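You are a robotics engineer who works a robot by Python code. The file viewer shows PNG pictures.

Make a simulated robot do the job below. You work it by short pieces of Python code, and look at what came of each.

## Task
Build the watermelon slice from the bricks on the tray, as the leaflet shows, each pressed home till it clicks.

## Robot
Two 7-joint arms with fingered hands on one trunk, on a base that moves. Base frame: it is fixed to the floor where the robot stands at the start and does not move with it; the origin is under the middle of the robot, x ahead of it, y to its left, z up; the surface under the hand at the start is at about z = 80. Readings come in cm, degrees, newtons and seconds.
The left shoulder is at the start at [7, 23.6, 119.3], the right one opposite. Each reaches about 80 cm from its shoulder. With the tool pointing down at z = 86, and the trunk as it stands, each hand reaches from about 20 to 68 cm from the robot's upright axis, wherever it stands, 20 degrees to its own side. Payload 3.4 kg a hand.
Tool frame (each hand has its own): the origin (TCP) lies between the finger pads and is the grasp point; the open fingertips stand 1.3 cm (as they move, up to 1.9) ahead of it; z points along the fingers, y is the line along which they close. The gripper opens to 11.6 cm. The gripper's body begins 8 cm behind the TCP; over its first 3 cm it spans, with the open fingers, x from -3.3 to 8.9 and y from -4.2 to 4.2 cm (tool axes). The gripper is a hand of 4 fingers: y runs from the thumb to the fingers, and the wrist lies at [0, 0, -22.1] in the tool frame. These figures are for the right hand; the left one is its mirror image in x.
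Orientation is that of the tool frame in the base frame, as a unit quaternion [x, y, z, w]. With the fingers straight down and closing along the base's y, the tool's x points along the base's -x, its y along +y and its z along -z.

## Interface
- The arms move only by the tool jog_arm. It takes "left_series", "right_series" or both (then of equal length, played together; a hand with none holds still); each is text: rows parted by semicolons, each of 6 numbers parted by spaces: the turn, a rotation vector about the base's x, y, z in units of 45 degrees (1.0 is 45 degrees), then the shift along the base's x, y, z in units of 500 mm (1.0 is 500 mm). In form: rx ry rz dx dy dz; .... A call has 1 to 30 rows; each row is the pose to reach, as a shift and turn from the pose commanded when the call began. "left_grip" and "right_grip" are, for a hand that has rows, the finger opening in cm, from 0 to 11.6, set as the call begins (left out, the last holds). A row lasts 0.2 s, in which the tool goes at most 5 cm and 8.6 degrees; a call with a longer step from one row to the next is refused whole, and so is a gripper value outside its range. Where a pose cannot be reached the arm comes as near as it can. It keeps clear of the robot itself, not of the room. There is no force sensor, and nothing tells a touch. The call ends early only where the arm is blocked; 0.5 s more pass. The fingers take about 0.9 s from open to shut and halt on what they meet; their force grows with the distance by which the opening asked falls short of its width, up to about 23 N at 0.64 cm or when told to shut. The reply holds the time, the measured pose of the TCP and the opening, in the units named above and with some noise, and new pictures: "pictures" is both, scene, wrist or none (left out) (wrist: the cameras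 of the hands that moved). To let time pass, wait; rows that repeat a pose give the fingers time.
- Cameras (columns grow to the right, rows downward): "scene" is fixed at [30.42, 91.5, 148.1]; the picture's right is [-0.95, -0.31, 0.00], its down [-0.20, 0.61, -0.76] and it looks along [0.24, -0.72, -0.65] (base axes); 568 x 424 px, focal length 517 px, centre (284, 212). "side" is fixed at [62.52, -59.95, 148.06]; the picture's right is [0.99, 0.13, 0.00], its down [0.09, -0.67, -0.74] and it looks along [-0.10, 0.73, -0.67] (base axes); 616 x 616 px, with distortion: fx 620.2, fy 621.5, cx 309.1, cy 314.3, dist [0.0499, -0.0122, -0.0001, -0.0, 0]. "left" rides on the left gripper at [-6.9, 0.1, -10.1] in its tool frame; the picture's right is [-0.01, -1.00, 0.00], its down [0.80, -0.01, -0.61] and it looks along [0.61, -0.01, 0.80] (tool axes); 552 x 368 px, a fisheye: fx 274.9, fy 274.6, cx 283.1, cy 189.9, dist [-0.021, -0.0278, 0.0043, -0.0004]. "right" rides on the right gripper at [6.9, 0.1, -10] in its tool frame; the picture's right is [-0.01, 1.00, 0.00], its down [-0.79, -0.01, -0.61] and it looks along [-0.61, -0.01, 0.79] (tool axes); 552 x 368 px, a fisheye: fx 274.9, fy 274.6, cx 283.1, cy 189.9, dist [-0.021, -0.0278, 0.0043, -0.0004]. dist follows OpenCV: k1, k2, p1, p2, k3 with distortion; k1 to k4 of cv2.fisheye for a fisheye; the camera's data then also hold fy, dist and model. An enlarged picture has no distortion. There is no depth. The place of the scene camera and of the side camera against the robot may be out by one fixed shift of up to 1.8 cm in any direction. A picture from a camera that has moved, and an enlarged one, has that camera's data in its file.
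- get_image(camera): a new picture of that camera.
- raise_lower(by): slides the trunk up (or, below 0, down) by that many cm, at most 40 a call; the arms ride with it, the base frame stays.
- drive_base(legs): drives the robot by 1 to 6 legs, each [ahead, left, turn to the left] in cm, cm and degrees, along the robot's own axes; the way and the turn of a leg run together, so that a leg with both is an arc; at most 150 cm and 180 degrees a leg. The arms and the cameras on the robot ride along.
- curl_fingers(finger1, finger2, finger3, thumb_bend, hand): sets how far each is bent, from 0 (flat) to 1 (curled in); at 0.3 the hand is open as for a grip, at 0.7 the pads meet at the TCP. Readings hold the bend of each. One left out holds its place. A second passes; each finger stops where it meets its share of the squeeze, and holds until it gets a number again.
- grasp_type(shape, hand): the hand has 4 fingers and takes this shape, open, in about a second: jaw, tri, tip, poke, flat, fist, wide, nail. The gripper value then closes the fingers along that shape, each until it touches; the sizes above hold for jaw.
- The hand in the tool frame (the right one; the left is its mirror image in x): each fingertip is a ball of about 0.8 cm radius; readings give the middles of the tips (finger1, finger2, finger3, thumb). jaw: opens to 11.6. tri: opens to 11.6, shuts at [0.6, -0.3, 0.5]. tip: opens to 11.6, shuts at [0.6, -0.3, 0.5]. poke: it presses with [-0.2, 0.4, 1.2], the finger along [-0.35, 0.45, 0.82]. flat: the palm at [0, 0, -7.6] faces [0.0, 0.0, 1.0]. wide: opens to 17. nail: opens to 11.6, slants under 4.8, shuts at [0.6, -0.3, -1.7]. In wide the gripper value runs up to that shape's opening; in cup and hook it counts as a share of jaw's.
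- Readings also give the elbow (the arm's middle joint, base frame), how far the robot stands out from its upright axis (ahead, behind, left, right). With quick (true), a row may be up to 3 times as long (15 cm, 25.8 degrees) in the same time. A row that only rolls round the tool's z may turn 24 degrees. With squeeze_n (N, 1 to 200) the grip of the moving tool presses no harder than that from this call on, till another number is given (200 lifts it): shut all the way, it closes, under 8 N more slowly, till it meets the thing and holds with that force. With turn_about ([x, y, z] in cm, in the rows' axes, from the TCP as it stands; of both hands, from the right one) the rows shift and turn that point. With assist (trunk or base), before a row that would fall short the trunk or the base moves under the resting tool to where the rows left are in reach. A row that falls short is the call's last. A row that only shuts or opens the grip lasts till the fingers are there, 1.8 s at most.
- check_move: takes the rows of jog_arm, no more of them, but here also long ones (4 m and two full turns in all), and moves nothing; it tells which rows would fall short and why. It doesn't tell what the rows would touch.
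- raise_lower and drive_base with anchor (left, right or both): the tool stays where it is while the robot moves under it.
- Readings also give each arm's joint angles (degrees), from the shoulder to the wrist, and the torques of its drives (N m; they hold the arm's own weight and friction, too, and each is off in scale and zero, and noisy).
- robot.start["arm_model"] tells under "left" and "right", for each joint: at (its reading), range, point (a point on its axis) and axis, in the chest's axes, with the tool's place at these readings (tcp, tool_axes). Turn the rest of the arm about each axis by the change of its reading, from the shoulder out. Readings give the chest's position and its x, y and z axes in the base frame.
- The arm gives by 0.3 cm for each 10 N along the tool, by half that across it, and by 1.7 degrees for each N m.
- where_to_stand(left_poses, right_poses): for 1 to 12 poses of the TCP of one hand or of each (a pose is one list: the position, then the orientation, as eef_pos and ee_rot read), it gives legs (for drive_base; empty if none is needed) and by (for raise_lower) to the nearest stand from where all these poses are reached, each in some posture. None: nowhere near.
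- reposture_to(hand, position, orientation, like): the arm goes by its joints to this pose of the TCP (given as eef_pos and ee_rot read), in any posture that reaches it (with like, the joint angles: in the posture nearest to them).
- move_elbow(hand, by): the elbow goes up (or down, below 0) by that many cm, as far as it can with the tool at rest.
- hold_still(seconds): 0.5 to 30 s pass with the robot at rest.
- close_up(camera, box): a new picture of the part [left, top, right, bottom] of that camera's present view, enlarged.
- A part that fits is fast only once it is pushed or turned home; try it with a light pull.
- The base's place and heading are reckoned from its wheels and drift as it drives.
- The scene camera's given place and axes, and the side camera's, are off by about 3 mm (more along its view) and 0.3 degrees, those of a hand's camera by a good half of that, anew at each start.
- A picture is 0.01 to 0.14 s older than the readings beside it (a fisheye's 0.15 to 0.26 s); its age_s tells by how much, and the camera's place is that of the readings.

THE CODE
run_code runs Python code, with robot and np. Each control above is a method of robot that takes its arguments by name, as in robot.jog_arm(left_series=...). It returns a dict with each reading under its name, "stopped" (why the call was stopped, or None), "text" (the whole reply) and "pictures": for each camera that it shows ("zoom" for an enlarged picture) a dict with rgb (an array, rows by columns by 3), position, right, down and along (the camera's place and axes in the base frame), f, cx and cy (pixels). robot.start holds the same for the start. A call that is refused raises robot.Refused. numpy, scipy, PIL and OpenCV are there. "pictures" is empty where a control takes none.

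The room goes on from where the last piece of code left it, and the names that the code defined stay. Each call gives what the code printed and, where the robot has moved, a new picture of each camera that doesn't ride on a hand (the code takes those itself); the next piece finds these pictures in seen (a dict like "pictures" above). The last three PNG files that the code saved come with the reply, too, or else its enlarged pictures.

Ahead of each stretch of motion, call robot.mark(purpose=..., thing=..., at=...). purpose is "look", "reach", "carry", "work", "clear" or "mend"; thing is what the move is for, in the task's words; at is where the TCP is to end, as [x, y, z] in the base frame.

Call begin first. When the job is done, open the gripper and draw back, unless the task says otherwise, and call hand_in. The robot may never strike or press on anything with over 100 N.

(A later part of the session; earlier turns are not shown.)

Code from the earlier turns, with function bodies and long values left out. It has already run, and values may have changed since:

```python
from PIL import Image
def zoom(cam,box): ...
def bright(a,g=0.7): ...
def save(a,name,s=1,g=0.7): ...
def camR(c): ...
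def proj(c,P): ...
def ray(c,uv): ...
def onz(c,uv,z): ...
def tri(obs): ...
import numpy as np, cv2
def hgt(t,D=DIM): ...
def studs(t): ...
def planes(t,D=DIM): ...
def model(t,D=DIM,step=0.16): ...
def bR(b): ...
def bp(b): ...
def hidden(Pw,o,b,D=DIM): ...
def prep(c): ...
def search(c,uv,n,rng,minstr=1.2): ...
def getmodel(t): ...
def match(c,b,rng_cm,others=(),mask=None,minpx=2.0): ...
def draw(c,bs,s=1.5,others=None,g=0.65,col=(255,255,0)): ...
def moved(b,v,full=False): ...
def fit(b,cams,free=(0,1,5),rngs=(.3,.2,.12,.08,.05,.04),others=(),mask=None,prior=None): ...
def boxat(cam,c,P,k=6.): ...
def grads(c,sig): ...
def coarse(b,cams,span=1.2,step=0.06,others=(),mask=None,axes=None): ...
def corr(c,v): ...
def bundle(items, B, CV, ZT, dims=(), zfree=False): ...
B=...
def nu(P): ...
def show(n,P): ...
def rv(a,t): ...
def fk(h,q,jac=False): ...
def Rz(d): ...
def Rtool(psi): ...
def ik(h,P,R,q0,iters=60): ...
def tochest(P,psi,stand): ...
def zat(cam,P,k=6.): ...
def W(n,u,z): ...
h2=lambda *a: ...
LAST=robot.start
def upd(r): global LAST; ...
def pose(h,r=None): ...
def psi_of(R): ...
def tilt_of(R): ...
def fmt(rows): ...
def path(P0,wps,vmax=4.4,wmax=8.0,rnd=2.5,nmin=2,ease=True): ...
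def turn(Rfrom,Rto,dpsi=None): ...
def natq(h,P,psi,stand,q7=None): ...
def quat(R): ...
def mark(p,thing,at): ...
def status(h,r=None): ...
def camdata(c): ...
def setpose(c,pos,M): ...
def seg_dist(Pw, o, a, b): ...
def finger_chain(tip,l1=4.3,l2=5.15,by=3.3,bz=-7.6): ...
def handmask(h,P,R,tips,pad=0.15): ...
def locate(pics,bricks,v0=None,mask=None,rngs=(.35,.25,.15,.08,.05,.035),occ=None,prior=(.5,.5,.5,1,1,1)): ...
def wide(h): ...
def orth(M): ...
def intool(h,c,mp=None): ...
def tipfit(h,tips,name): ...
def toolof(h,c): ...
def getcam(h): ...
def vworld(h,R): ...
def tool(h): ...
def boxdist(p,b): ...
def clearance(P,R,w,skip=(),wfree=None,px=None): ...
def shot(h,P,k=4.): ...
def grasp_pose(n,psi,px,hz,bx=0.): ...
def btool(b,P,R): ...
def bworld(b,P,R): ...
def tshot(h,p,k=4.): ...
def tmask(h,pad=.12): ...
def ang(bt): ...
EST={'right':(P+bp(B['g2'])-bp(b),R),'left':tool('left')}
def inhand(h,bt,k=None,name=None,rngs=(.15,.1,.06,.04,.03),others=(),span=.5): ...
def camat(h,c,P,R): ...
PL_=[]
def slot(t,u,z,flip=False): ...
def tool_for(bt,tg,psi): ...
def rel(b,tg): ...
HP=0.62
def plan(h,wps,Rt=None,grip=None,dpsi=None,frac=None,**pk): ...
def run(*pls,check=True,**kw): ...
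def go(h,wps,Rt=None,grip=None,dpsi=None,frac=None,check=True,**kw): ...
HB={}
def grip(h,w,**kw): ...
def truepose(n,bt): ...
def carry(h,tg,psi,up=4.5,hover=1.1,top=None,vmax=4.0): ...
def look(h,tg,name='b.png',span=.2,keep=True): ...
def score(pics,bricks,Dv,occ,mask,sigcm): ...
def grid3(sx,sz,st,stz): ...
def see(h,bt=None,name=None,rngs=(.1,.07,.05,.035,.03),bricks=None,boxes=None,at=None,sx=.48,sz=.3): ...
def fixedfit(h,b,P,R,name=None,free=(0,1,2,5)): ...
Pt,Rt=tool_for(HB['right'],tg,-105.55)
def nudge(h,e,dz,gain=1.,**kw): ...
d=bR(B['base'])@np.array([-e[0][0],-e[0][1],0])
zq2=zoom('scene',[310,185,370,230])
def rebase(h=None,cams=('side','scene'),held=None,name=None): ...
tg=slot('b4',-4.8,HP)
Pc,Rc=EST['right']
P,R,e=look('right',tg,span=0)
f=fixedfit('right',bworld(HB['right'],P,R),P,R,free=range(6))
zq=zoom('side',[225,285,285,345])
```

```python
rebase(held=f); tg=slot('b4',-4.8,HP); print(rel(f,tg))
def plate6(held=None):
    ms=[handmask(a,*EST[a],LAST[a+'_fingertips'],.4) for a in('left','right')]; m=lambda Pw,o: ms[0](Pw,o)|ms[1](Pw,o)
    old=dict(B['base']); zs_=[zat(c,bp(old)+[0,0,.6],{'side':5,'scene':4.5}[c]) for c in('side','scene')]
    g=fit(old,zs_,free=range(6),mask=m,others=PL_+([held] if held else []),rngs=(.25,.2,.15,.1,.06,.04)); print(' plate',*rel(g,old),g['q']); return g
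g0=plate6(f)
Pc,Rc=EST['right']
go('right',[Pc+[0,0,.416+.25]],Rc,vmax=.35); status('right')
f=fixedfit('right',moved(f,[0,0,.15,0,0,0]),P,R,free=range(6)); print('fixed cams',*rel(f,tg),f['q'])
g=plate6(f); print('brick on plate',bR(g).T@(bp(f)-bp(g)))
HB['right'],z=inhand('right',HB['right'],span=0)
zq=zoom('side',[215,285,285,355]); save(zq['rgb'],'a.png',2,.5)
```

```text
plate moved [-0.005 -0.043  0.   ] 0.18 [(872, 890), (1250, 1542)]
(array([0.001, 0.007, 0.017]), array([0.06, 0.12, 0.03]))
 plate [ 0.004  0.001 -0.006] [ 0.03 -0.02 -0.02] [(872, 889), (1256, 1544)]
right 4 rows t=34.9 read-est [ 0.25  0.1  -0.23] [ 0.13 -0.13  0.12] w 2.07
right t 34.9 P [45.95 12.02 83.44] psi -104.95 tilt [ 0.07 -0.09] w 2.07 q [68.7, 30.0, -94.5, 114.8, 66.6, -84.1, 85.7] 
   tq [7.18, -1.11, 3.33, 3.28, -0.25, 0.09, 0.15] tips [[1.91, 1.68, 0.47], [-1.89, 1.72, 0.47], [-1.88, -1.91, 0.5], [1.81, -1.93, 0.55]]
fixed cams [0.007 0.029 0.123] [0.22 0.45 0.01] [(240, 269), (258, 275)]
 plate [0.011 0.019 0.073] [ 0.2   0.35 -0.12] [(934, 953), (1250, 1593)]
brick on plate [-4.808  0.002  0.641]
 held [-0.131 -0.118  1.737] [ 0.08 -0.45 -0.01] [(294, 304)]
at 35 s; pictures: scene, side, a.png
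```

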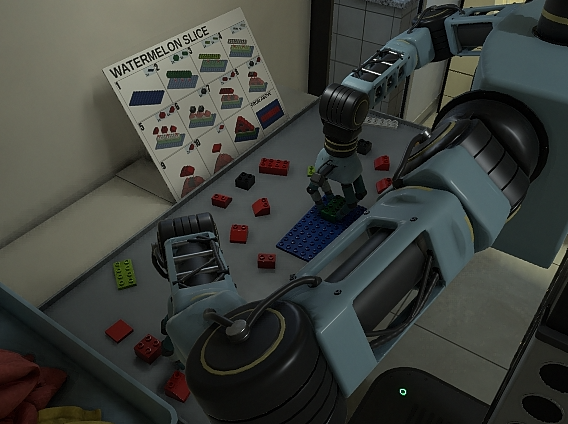

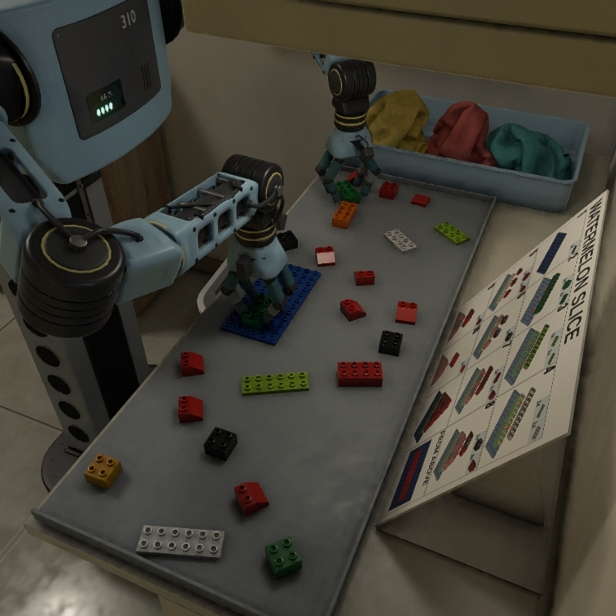

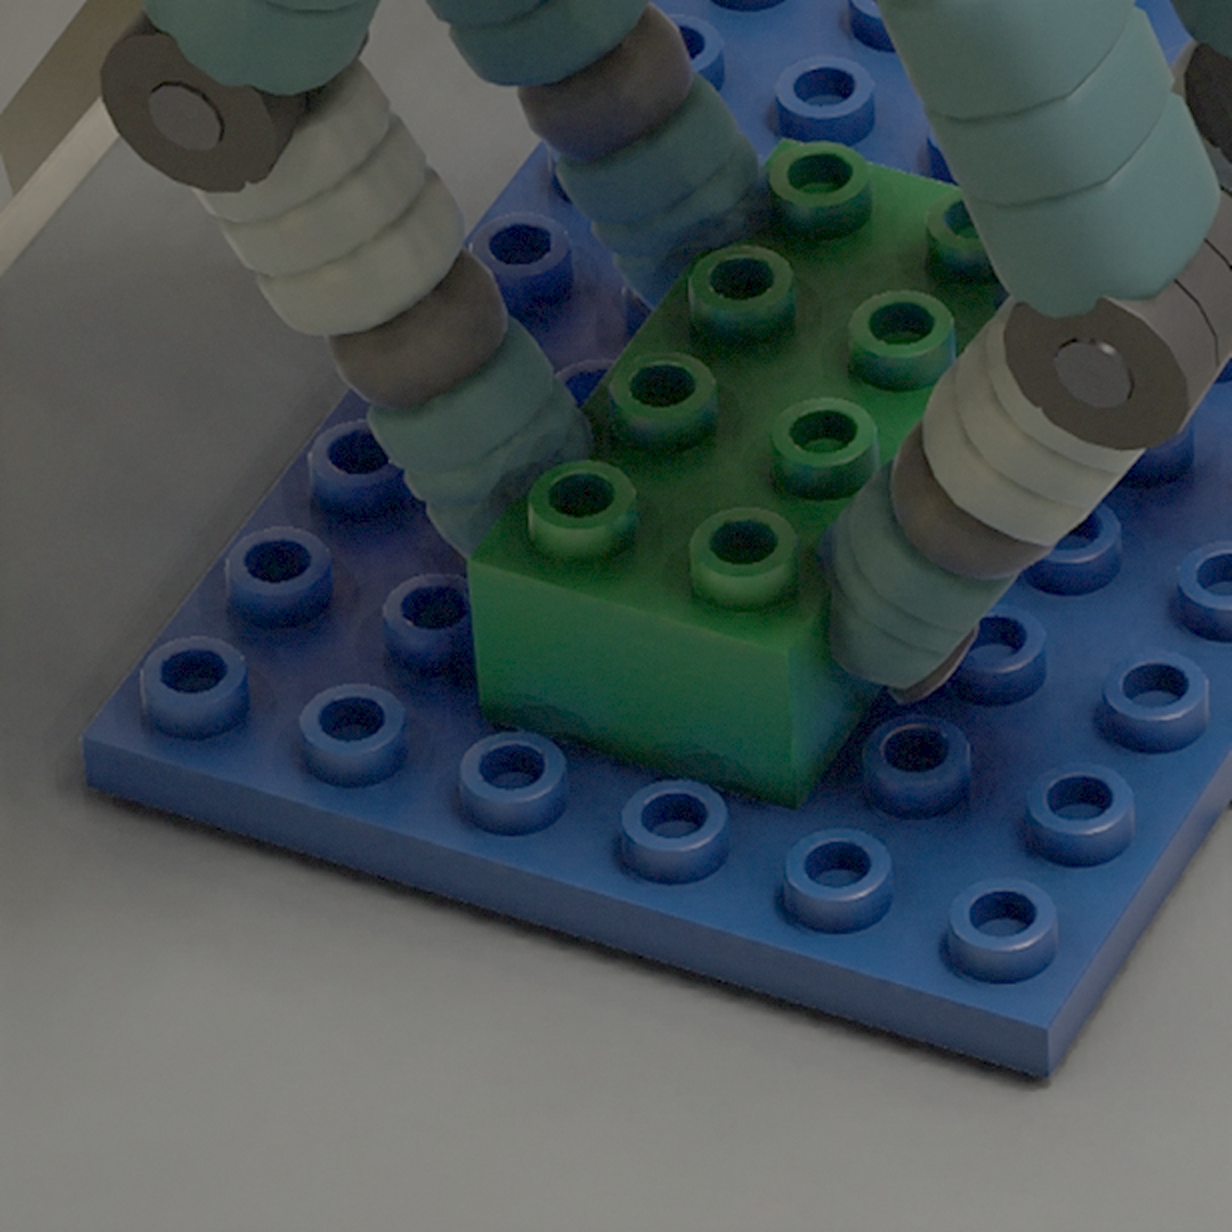

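```python
HP=0.64
PL_.append(slot('b4',-4.8,HP)); del B['gR']
def release(h,wps,Rt=None,grip=4.4,frac=None,dpsi=None,dz=0.,hold=2,**pk):
    """open in place, then leave along wps"""
    p=plan(h,wps,Rt,grip,dpsi,frac,**pk); p['pre']=[(np.zeros(3),np.array([0,0,dz]))]*hold; return p
def run(*pls,check=True,**kw):
    ln=lambda p: len(p.get('pre',[]))
    n=max(ln(p)+len(path(p['P'],p['K'],**p['pk'])) for p in pls); a={}
    for p in pls:
        a[p['h']+'_series']=fmt(p.get('pre',[])+path(p['P'],p['K'],**{**p['pk'],'nmin':n-ln(p)}))
    if check:
        t=robot.check_move(**a)['text']
        if 'every row is in reach' not in t or 'short' in t: print(t); raise RuntimeError('reach')
    for p in pls:
        if p['grip'] is not None: a[p['h']+'_grip']=p['grip']
    r=upd(robot.jog_arm(**a,**kw))
    for p in pls:
        h=p['h']; EST[h]=p['end']; P2,R2=pose(h)
        print('%s %d rows t=%.1f read-est'%(h,n,r['time_s']),(P2-EST[h][0]).round(2),turn(EST[h][1],R2).round(2),'w',r[h+'_gripper_width'])
    if r.get('stopped'): print(r['text']); raise RuntimeError('stopped')
    return r
Pg,Rg=grasp_pose('g2',B['g2']['yaw']-90,1.9,1.2); print(clearance(Pg,Rg,4.4,skip=['g2']))
PgL,RgL=grasp_pose('gL',B['gL']['yaw'],0,1.2,0.1)
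P,R=EST['right']
mark('clear','green 2x4 brick',P+[0,0,4.5])
run(release('right',[P+[0,0,4.5],Pg+[0,0,6],Pg],Rg,frac=[0,1,1],dz=-.15),plan('left',[PgL],EST['left'][1]))
for h,n in(('right','g2'),('left','gL')):
    HB[h],z=inhand(h,btool(B[n],*EST[h]),name=h+'.png')
rebase(name='a.png')
```

```text
[('rimR', 0.38), ('rimB', 1.24), ('w6', 3.54)]
right 16 rows t=38.7 read-est [ 0.3   0.11 -0.25] [ 0.35 -0.32 -0.2 ] w 4.35
left 16 rows t=38.7 read-est [ 0.18 -0.15 -0.17] [ 0.1  -0.06 -0.29] w 4.61
 held [ 2.031 -0.331  1.503] [ 0.24 -0.38 -0.19] [(219, 220)]
 held [0.093 0.067 1.708] [-0.    0.19 -0.3 ] [(338, 346)]
 plate moved [0.011 0.064 0.   ] -0.27 [(1890, 1969), (1555, 1947)]
at 39 s; pictures: scene, side, right.png, left.png, a.png
```

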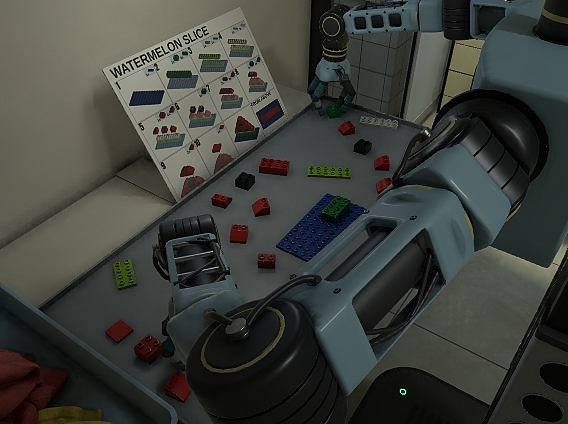

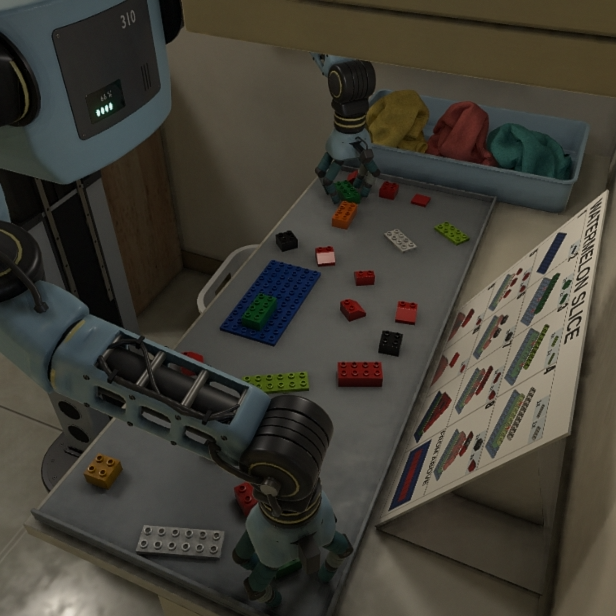

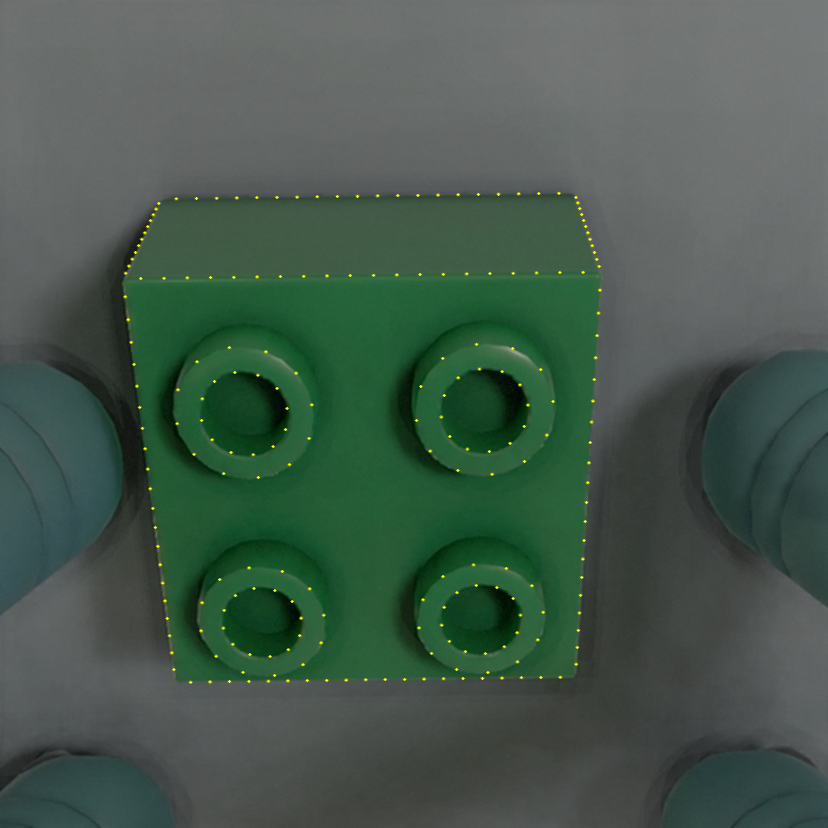

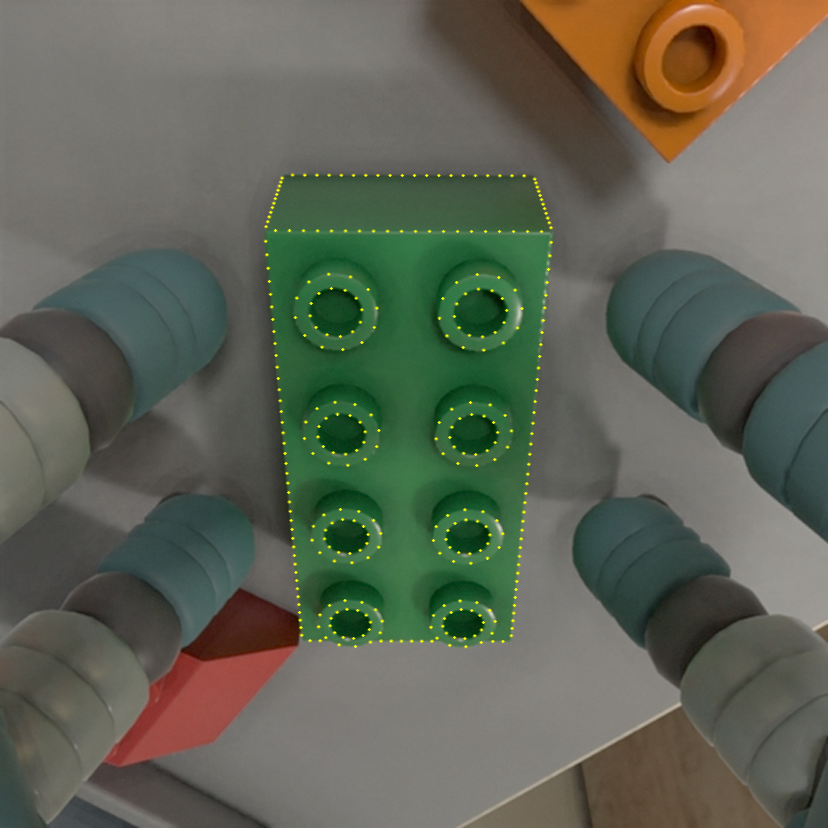

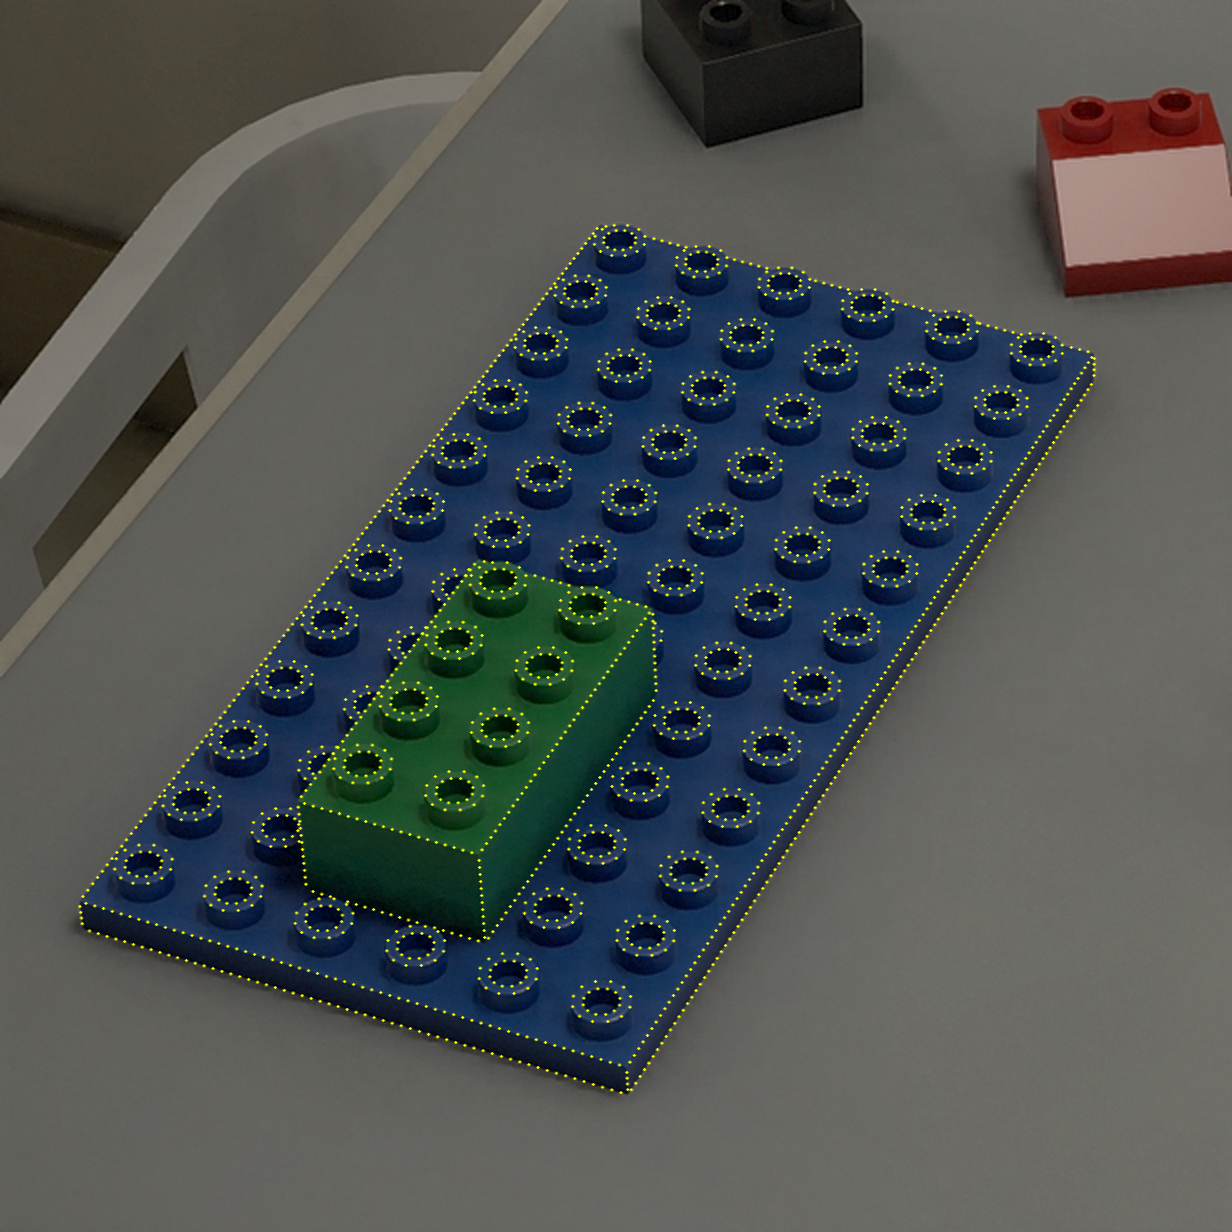

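```python
for h,n in(('right','g2'),('left','gL')):
    P,R=truepose(n,HB[h]); print(h,(P-EST[h][0]).round(2),turn(EST[h][1],R).round(2)); EST[h]=(P,EST[h][1])
mark('reach','green 2x2 brick',EST['right'][0])
r=upd(robot.curl_fingers(hand='right',finger1=0.635,thumb_bend=0.635)); status('right'); print(r['right_bend'])
HB['right'],z=inhand('right',HB['right'],name='a.png',rngs=(.25,.2,.15,.1,.06,.04))
mark('carry','green 2x2 brick',bp(slot('b2',0,HP))+[0,0,1.8])
P,R=EST['right']; go('right',[P+[0,0,1.6]],R,vmax=.7); status('right')
HB['right'],z=inhand('right',HB['right'],name='b.png',span=.3,rngs=(.25,.2,.15,.1,.06,.04))
```

```text
right [ 0.34  0.05 -0.21] [ 0.45  0.01 -0.19]
left [-0.07 -0.02  0.01] [-0.17 -0.09 -0.3 ]
right t 40.2 P [ 57.35 -28.93  82.52] psi -57.39 tilt [ 0.35 -0.32] w 2.73 q [71.6, 45.0, -85.1, 50.3, 85.5, -75.1, -43.4] 
   tq [8.2, 1.72, 1.86, -0.2, -0.18, 0.16, 0.15] tips [[1.85, 2.21, 0.64], [-1.85, 3.03, 0.45], [-1.94, -2.99, 0.51], [1.78, -2.02, 0.51]]
[0.6, 0.55, 0.55, 0.63]
 held [1.959 0.116 1.606] [ 0.22 -0.29 -0.27] [(210, 213)]
right 4 rows t=42.0 read-est [ 0.   -0.01  0.01] [ 0.29 -0.42 -0.2 ] w 2.23
right t 42.0 P [ 57.35 -28.97  84.06] psi -57.39 tilt [ 0.29 -0.42] w 2.23 q [72.9, 46.5, -84.6, 52.9, 85.1, -76.9, -42.4] 
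   tq [9.42, 2.06, 2.81, 0.3, -0.19, 0.11, 0.18] tips [[1.87, 1.96, 0.5], [-1.85, 3.03, 0.45], [-1.94, -2.99, 0.51], [1.82, -1.92, 0.6]]
 held [ 1.874 -0.004  2.251] [7.36 2.33 1.7 ] [(63, 207)]
at 42 s; pictures: scene, side, a.png, b.png
```

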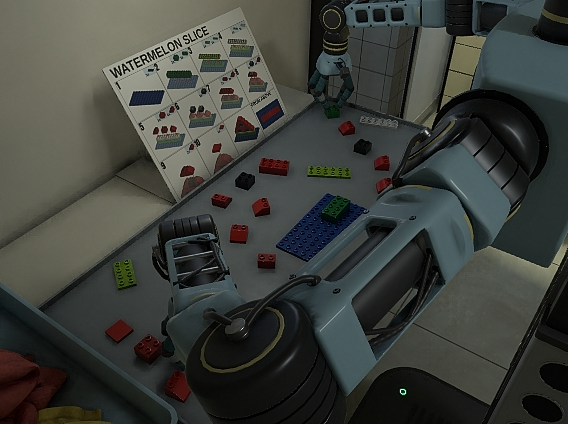

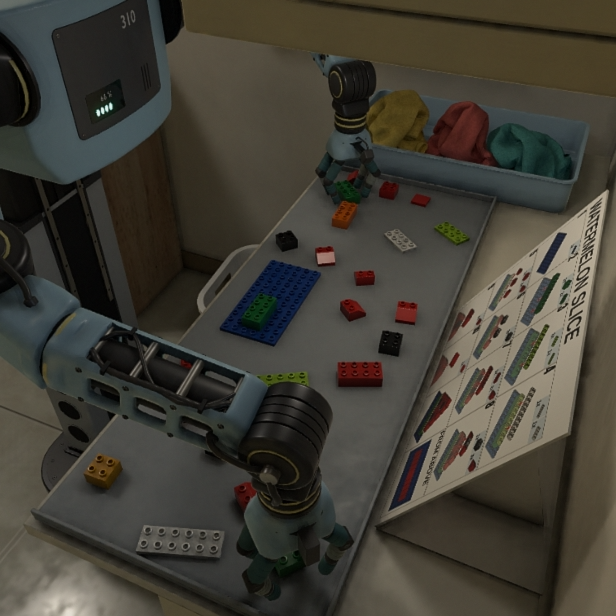

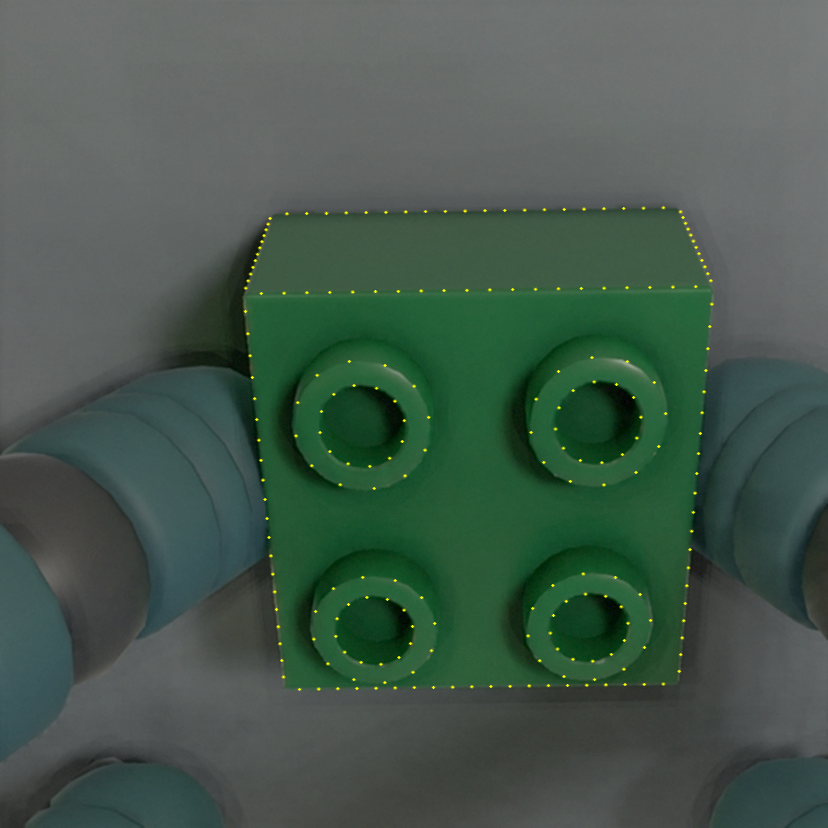

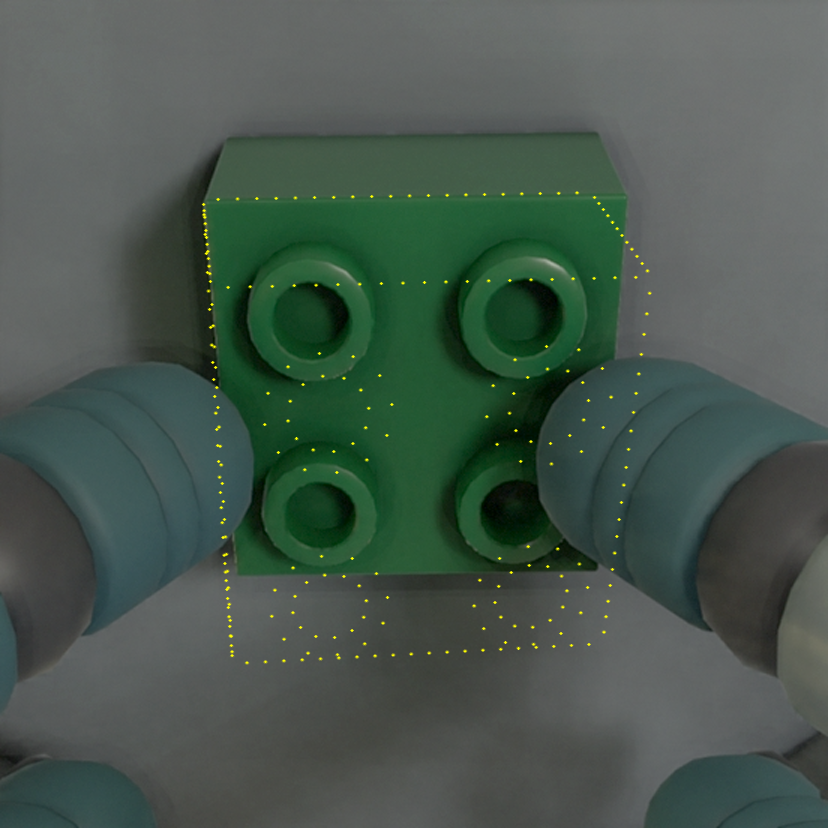

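```python
mark('reach','green 2x4 brick',EST['left'][0])
grip('left',2.6); status('left'); print(LAST['left_bend'])
HB['left'],z=inhand('left',HB['left'],name='a.png',span=.3,rngs=(.25,.2,.15,.1,.06,.04))
status('right'); print(LAST['right_bend'])
```

```text
left grip 2.6 -> 2.6 t 43.5 [[-1.84, 1.92, 0.37], [1.84, 1.95, 0.42], [1.92, -1.88, 0.39], [-1.89, -2.05, 0.33]]
left t 43.5 P [56.5  50.41 82.72] psi -61.44 tilt [ 0.14 -0.22] w 2.6 q [37.2, 86.1, -64.0, 122.9, 71.7, -69.5, 83.8] 
   tq [3.28, 5.56, 3.55, 0.94, 0.01, 0.2, 0.01] tips [[-1.84, 1.92, 0.37], [1.84, 1.95, 0.42], [1.92, -1.88, 0.39], [-1.89, -2.05, 0.33]]
[0.63, 0.63, 0.62, 0.61]
 held [ 0.159 -0.092  1.884] [0.13 0.2  0.28] [(300, 304)]
right t 43.5 P [ 57.31 -28.96  84.08] psi -57.39 tilt [ 0.29 -0.42] w 2.23 q [72.9, 46.4, -84.6, 52.7, 85.1, -76.9, -42.5] 
   tq [9.49, 1.38, 2.66, 0.39, -0.07, 0.17, 0.11] tips [[1.87, 1.96, 0.5], [-1.85, 3.03, 0.45], [-1.94, -2.99, 0.51], [1.82, -1.92, 0.6]]
[0.63, 0.55, 0.55, 0.63]
at 44 s; pictures: scene, side, a.png
```

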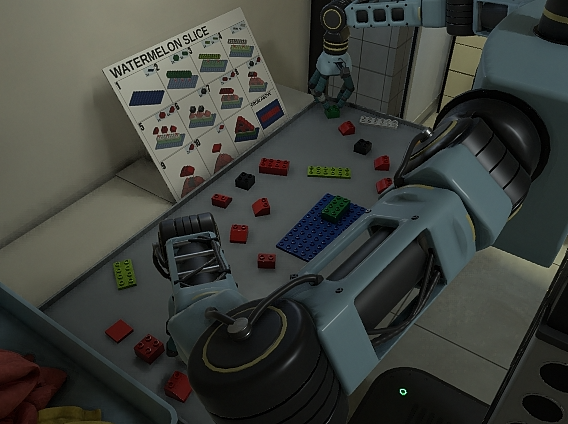

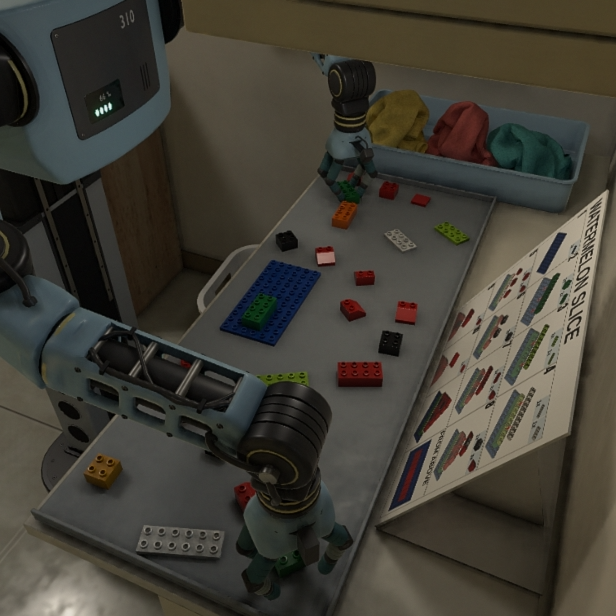

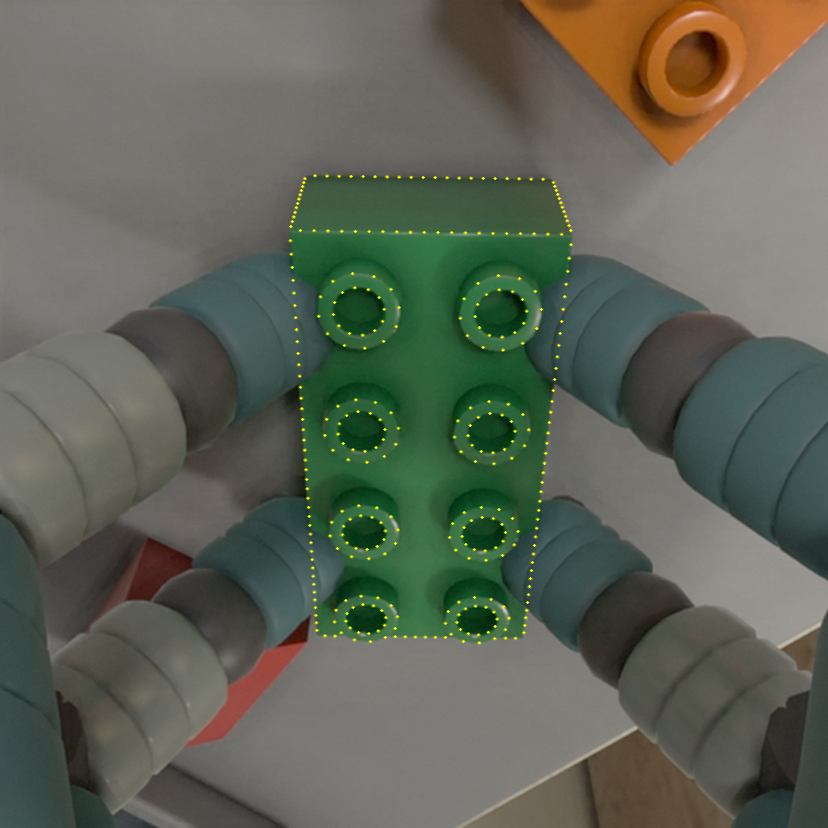

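```python
mark('carry','green 2x4 brick',bp(slot('b4',4.8,HP))+[0,0,1.8])
P,R=EST['left']; go('left',[P+[0,0,1.6]],R,vmax=.7); status('left'); print(LAST['left_bend'])
HB['left'],z=inhand('left',HB['left'],name='b.png',span=.3,rngs=(.25,.2,.15,.1,.06,.04))
zq=zat('side',bp(B['gL'])+[0,0,2]); save(zq['rgb'],'a.png',2,.5)
```

```text
left 4 rows t=44.9 read-est [ 0.31 -0.13 -0.02] [ 0.1  -0.06 -0.29] w 2.51
left t 44.9 P [56.57 50.35 84.25] psi -61.44 tilt [ 0.1  -0.06] w 2.51 q [38.1, 87.4, -62.8, 124.3, 73.5, -71.0, 83.8] 
   tq [5.5, 6.7, 5.54, 1.24, 0.04, -0.02, -0.07] tips [[-1.91, 2.09, 0.43], [1.93, 2.15, 0.51], [1.87, -2.11, 0.53], [-1.88, -2.1, 0.49]]
[0.61, 0.61, 0.61, 0.61]
 held [-0.008 -0.012  2.42 ] [0.53 0.31 0.48] [(123, 303)]
at 45 s; pictures: scene, side, b.png, a.png
```

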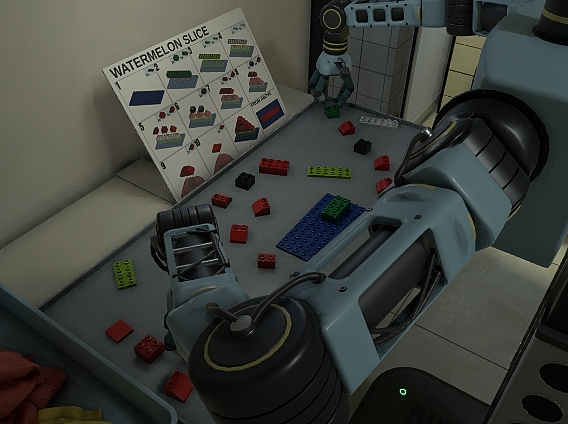

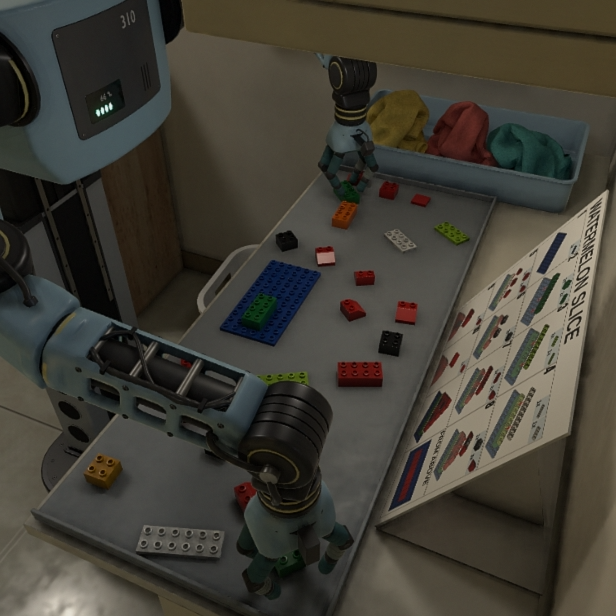

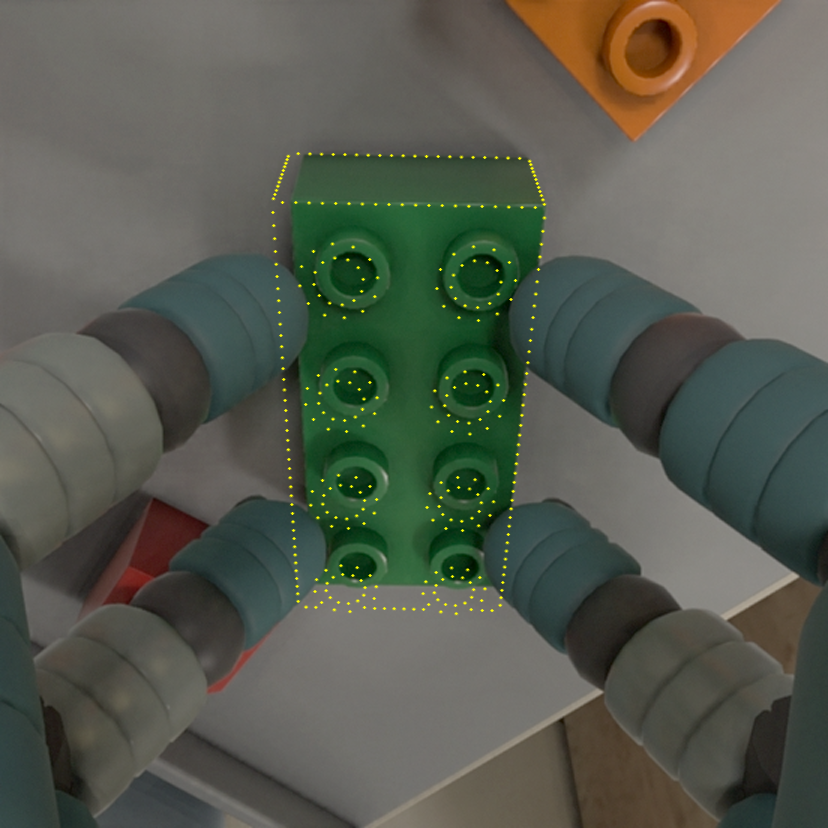

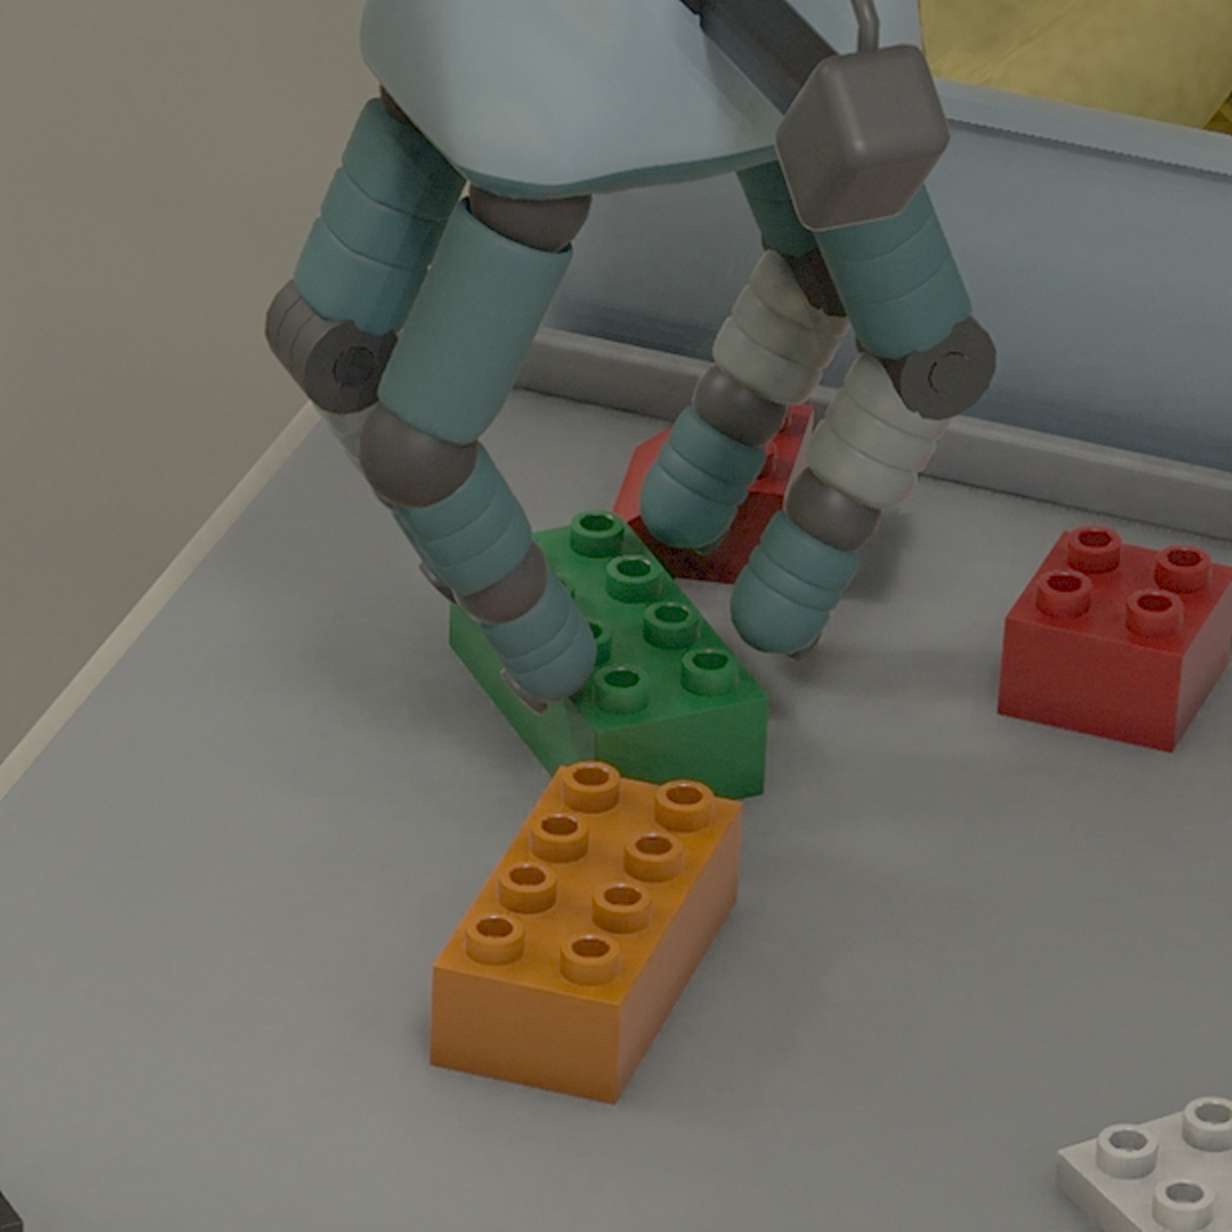

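```python
def relook(h,n,guess=None,name=None,span=.4):
    bt=btool(B[n],*EST[h]) if guess is None else guess
    HB[h],z=inhand(h,bt,name=name,span=span,rngs=(.2,.15,.1,.06,.04)); b=HB[h]
    print('  tips on brick',[(bR(b).T@(np.array(t)-bp(b))).round(2).tolist() for t in LAST[h+'_fingertips']])
mark('mend','green 2x4 brick',PgL)
relook('left','gL')
P,R=EST['left']
go('left',[P+[0,0,-.65]],R,vmax=.4); status('left'); relook('left','gL')
go('left',[P+[0,0,-1.1]],R,vmax=.4); status('left'); relook('left','gL',name='a.png')
```

```text
held [ 0.239 -0.134  3.229] [0.12 0.26 0.31] [(281, 298)]
  tips on brick [[2.12, 2.23, 2.81], [-1.72, 2.27, 2.72], [-1.63, -1.99, 2.69], [2.12, -1.96, 2.74]]
left 3 rows t=45.9 read-est [ 0.24 -0.12 -0.04] [ 0.26 -0.02 -0.29] w 2.64
left t 45.9 P [56.5  50.36 83.58] psi -61.44 tilt [ 0.26 -0.02] w 2.64 q [37.6, 86.9, -63.2, 123.8, 72.8, -70.4, 83.8] 
   tq [4.63, 5.64, 5.05, 1.08, -0.04, 0.08, -0.02] tips [[-1.91, 2.09, 0.43], [1.9, 2.18, 0.48], [1.87, -2.11, 0.53], [-1.88, -2.1, 0.49]]
 held [ 0.16  -0.085  2.777] [0.08 0.18 0.3 ] [(289, 295)]
  tips on brick [[2.05, 2.18, 2.36], [-1.76, 2.25, 2.29], [-1.71, -2.04, 2.24], [2.04, -2.01, 2.29]]
left 3 rows t=47.2 read-est [ 0.31 -0.24 -0.05] [ 0.1  -0.06 -0.29] w 2.79
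left t 47.2 P [56.57 50.24 83.12] psi -61.44 tilt [ 0.1  -0.06] w 2.79 q [37.2, 86.3, -63.5, 123.3, 72.2, -70.0, 83.9] 
   tq [4.6, 6.41, 4.71, 0.77, -0.11, 0.1, 0.02] tips [[-1.95, 2.2, 0.53], [1.9, 2.18, 0.48], [1.82, -2.32, 0.51], [-1.88, -2.15, 0.45]]
 held [ 0.202 -0.062  2.263] [0.   0.18 0.31] [(304, 307)]
  tips on brick [[2.13, 2.27, 1.74], [-1.72, 2.23, 1.78], [-1.61, -2.27, 1.75], [2.09, -2.08, 1.82]]
at 47 s; pictures: scene, side, a.png
```

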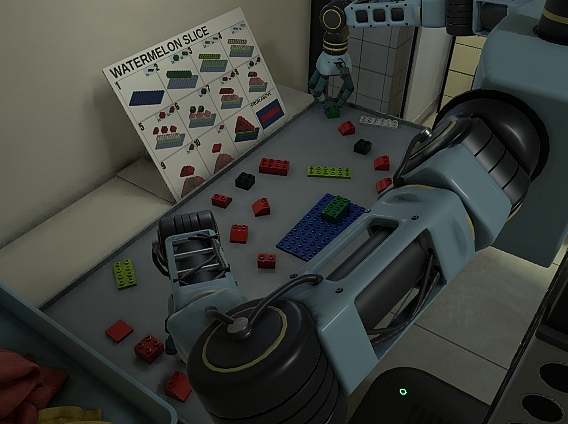

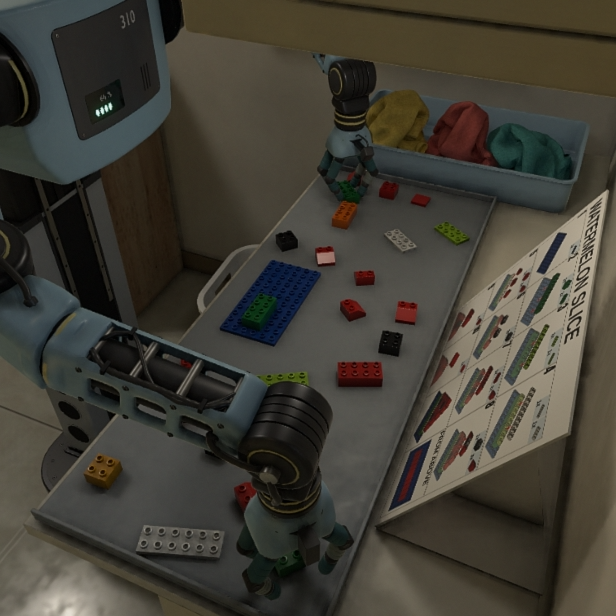

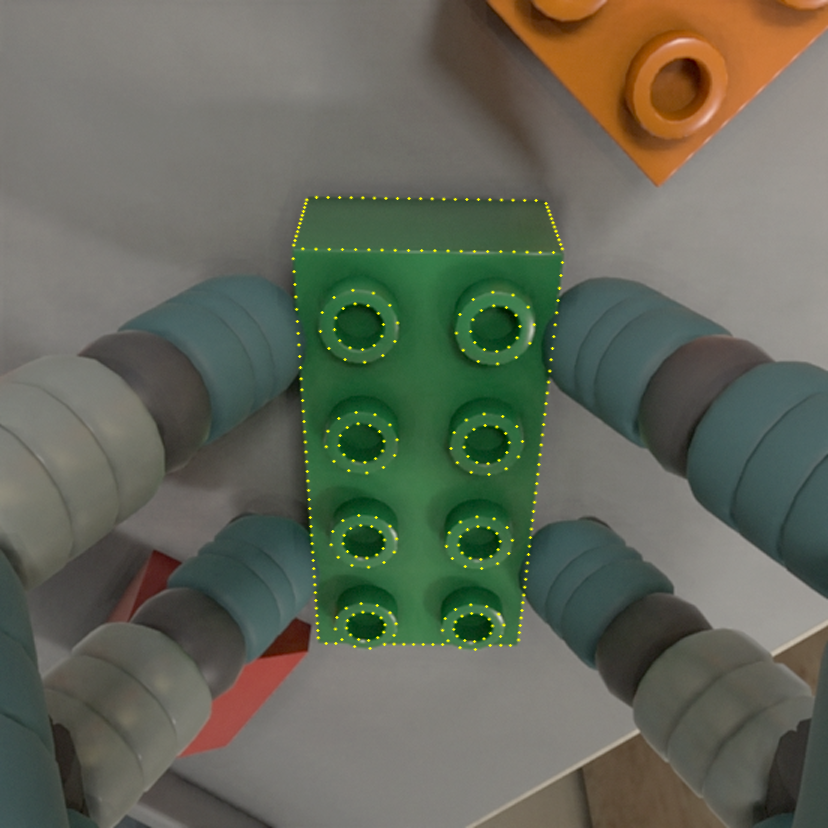

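```python
P,R=EST['left']; go('left',[P+[0,0,1.2]],R,vmax=.5); status('left')
g=dict(HB['left']); relook('left','gL',guess=g,name='a.png',span=.2); relook('left','gL',name='b.png')
```

```text
left 4 rows t=48.4 read-est [ 0.27 -0.11 -0.25] [ 0.14 -0.22 -0.29] w 2.68
left t 48.4 P [56.53 50.37 84.12] psi -61.44 tilt [ 0.14 -0.22] w 2.68 q [37.9, 87.5, -62.6, 124.5, 73.5, -71.0, 83.8] 
   tq [5.52, 6.7, 5.62, 1.46, 0.09, -0.01, -0.07] tips [[-1.95, 2.2, 0.53], [1.86, 2.11, 0.37], [1.96, -2.19, 0.56], [-1.82, -2.04, 0.5]]
 held [-0.001  0.005  2.384] [0.77 0.27 0.32] [(126, 301)]
  tips on brick [[1.93, 2.18, 1.89], [-1.88, 2.07, 2.03], [-1.96, -2.23, 1.79], [1.82, -2.06, 1.87]]
 held [ 0.23  -0.103  3.141] [0.06 0.26 0.24] [(292, 300)]
  tips on brick [[2.16, 2.31, 2.62], [-1.65, 2.2, 2.77], [-1.73, -2.1, 2.57], [2.05, -1.93, 2.65]]
at 48 s; pictures: scene, side, a.png, b.png
```

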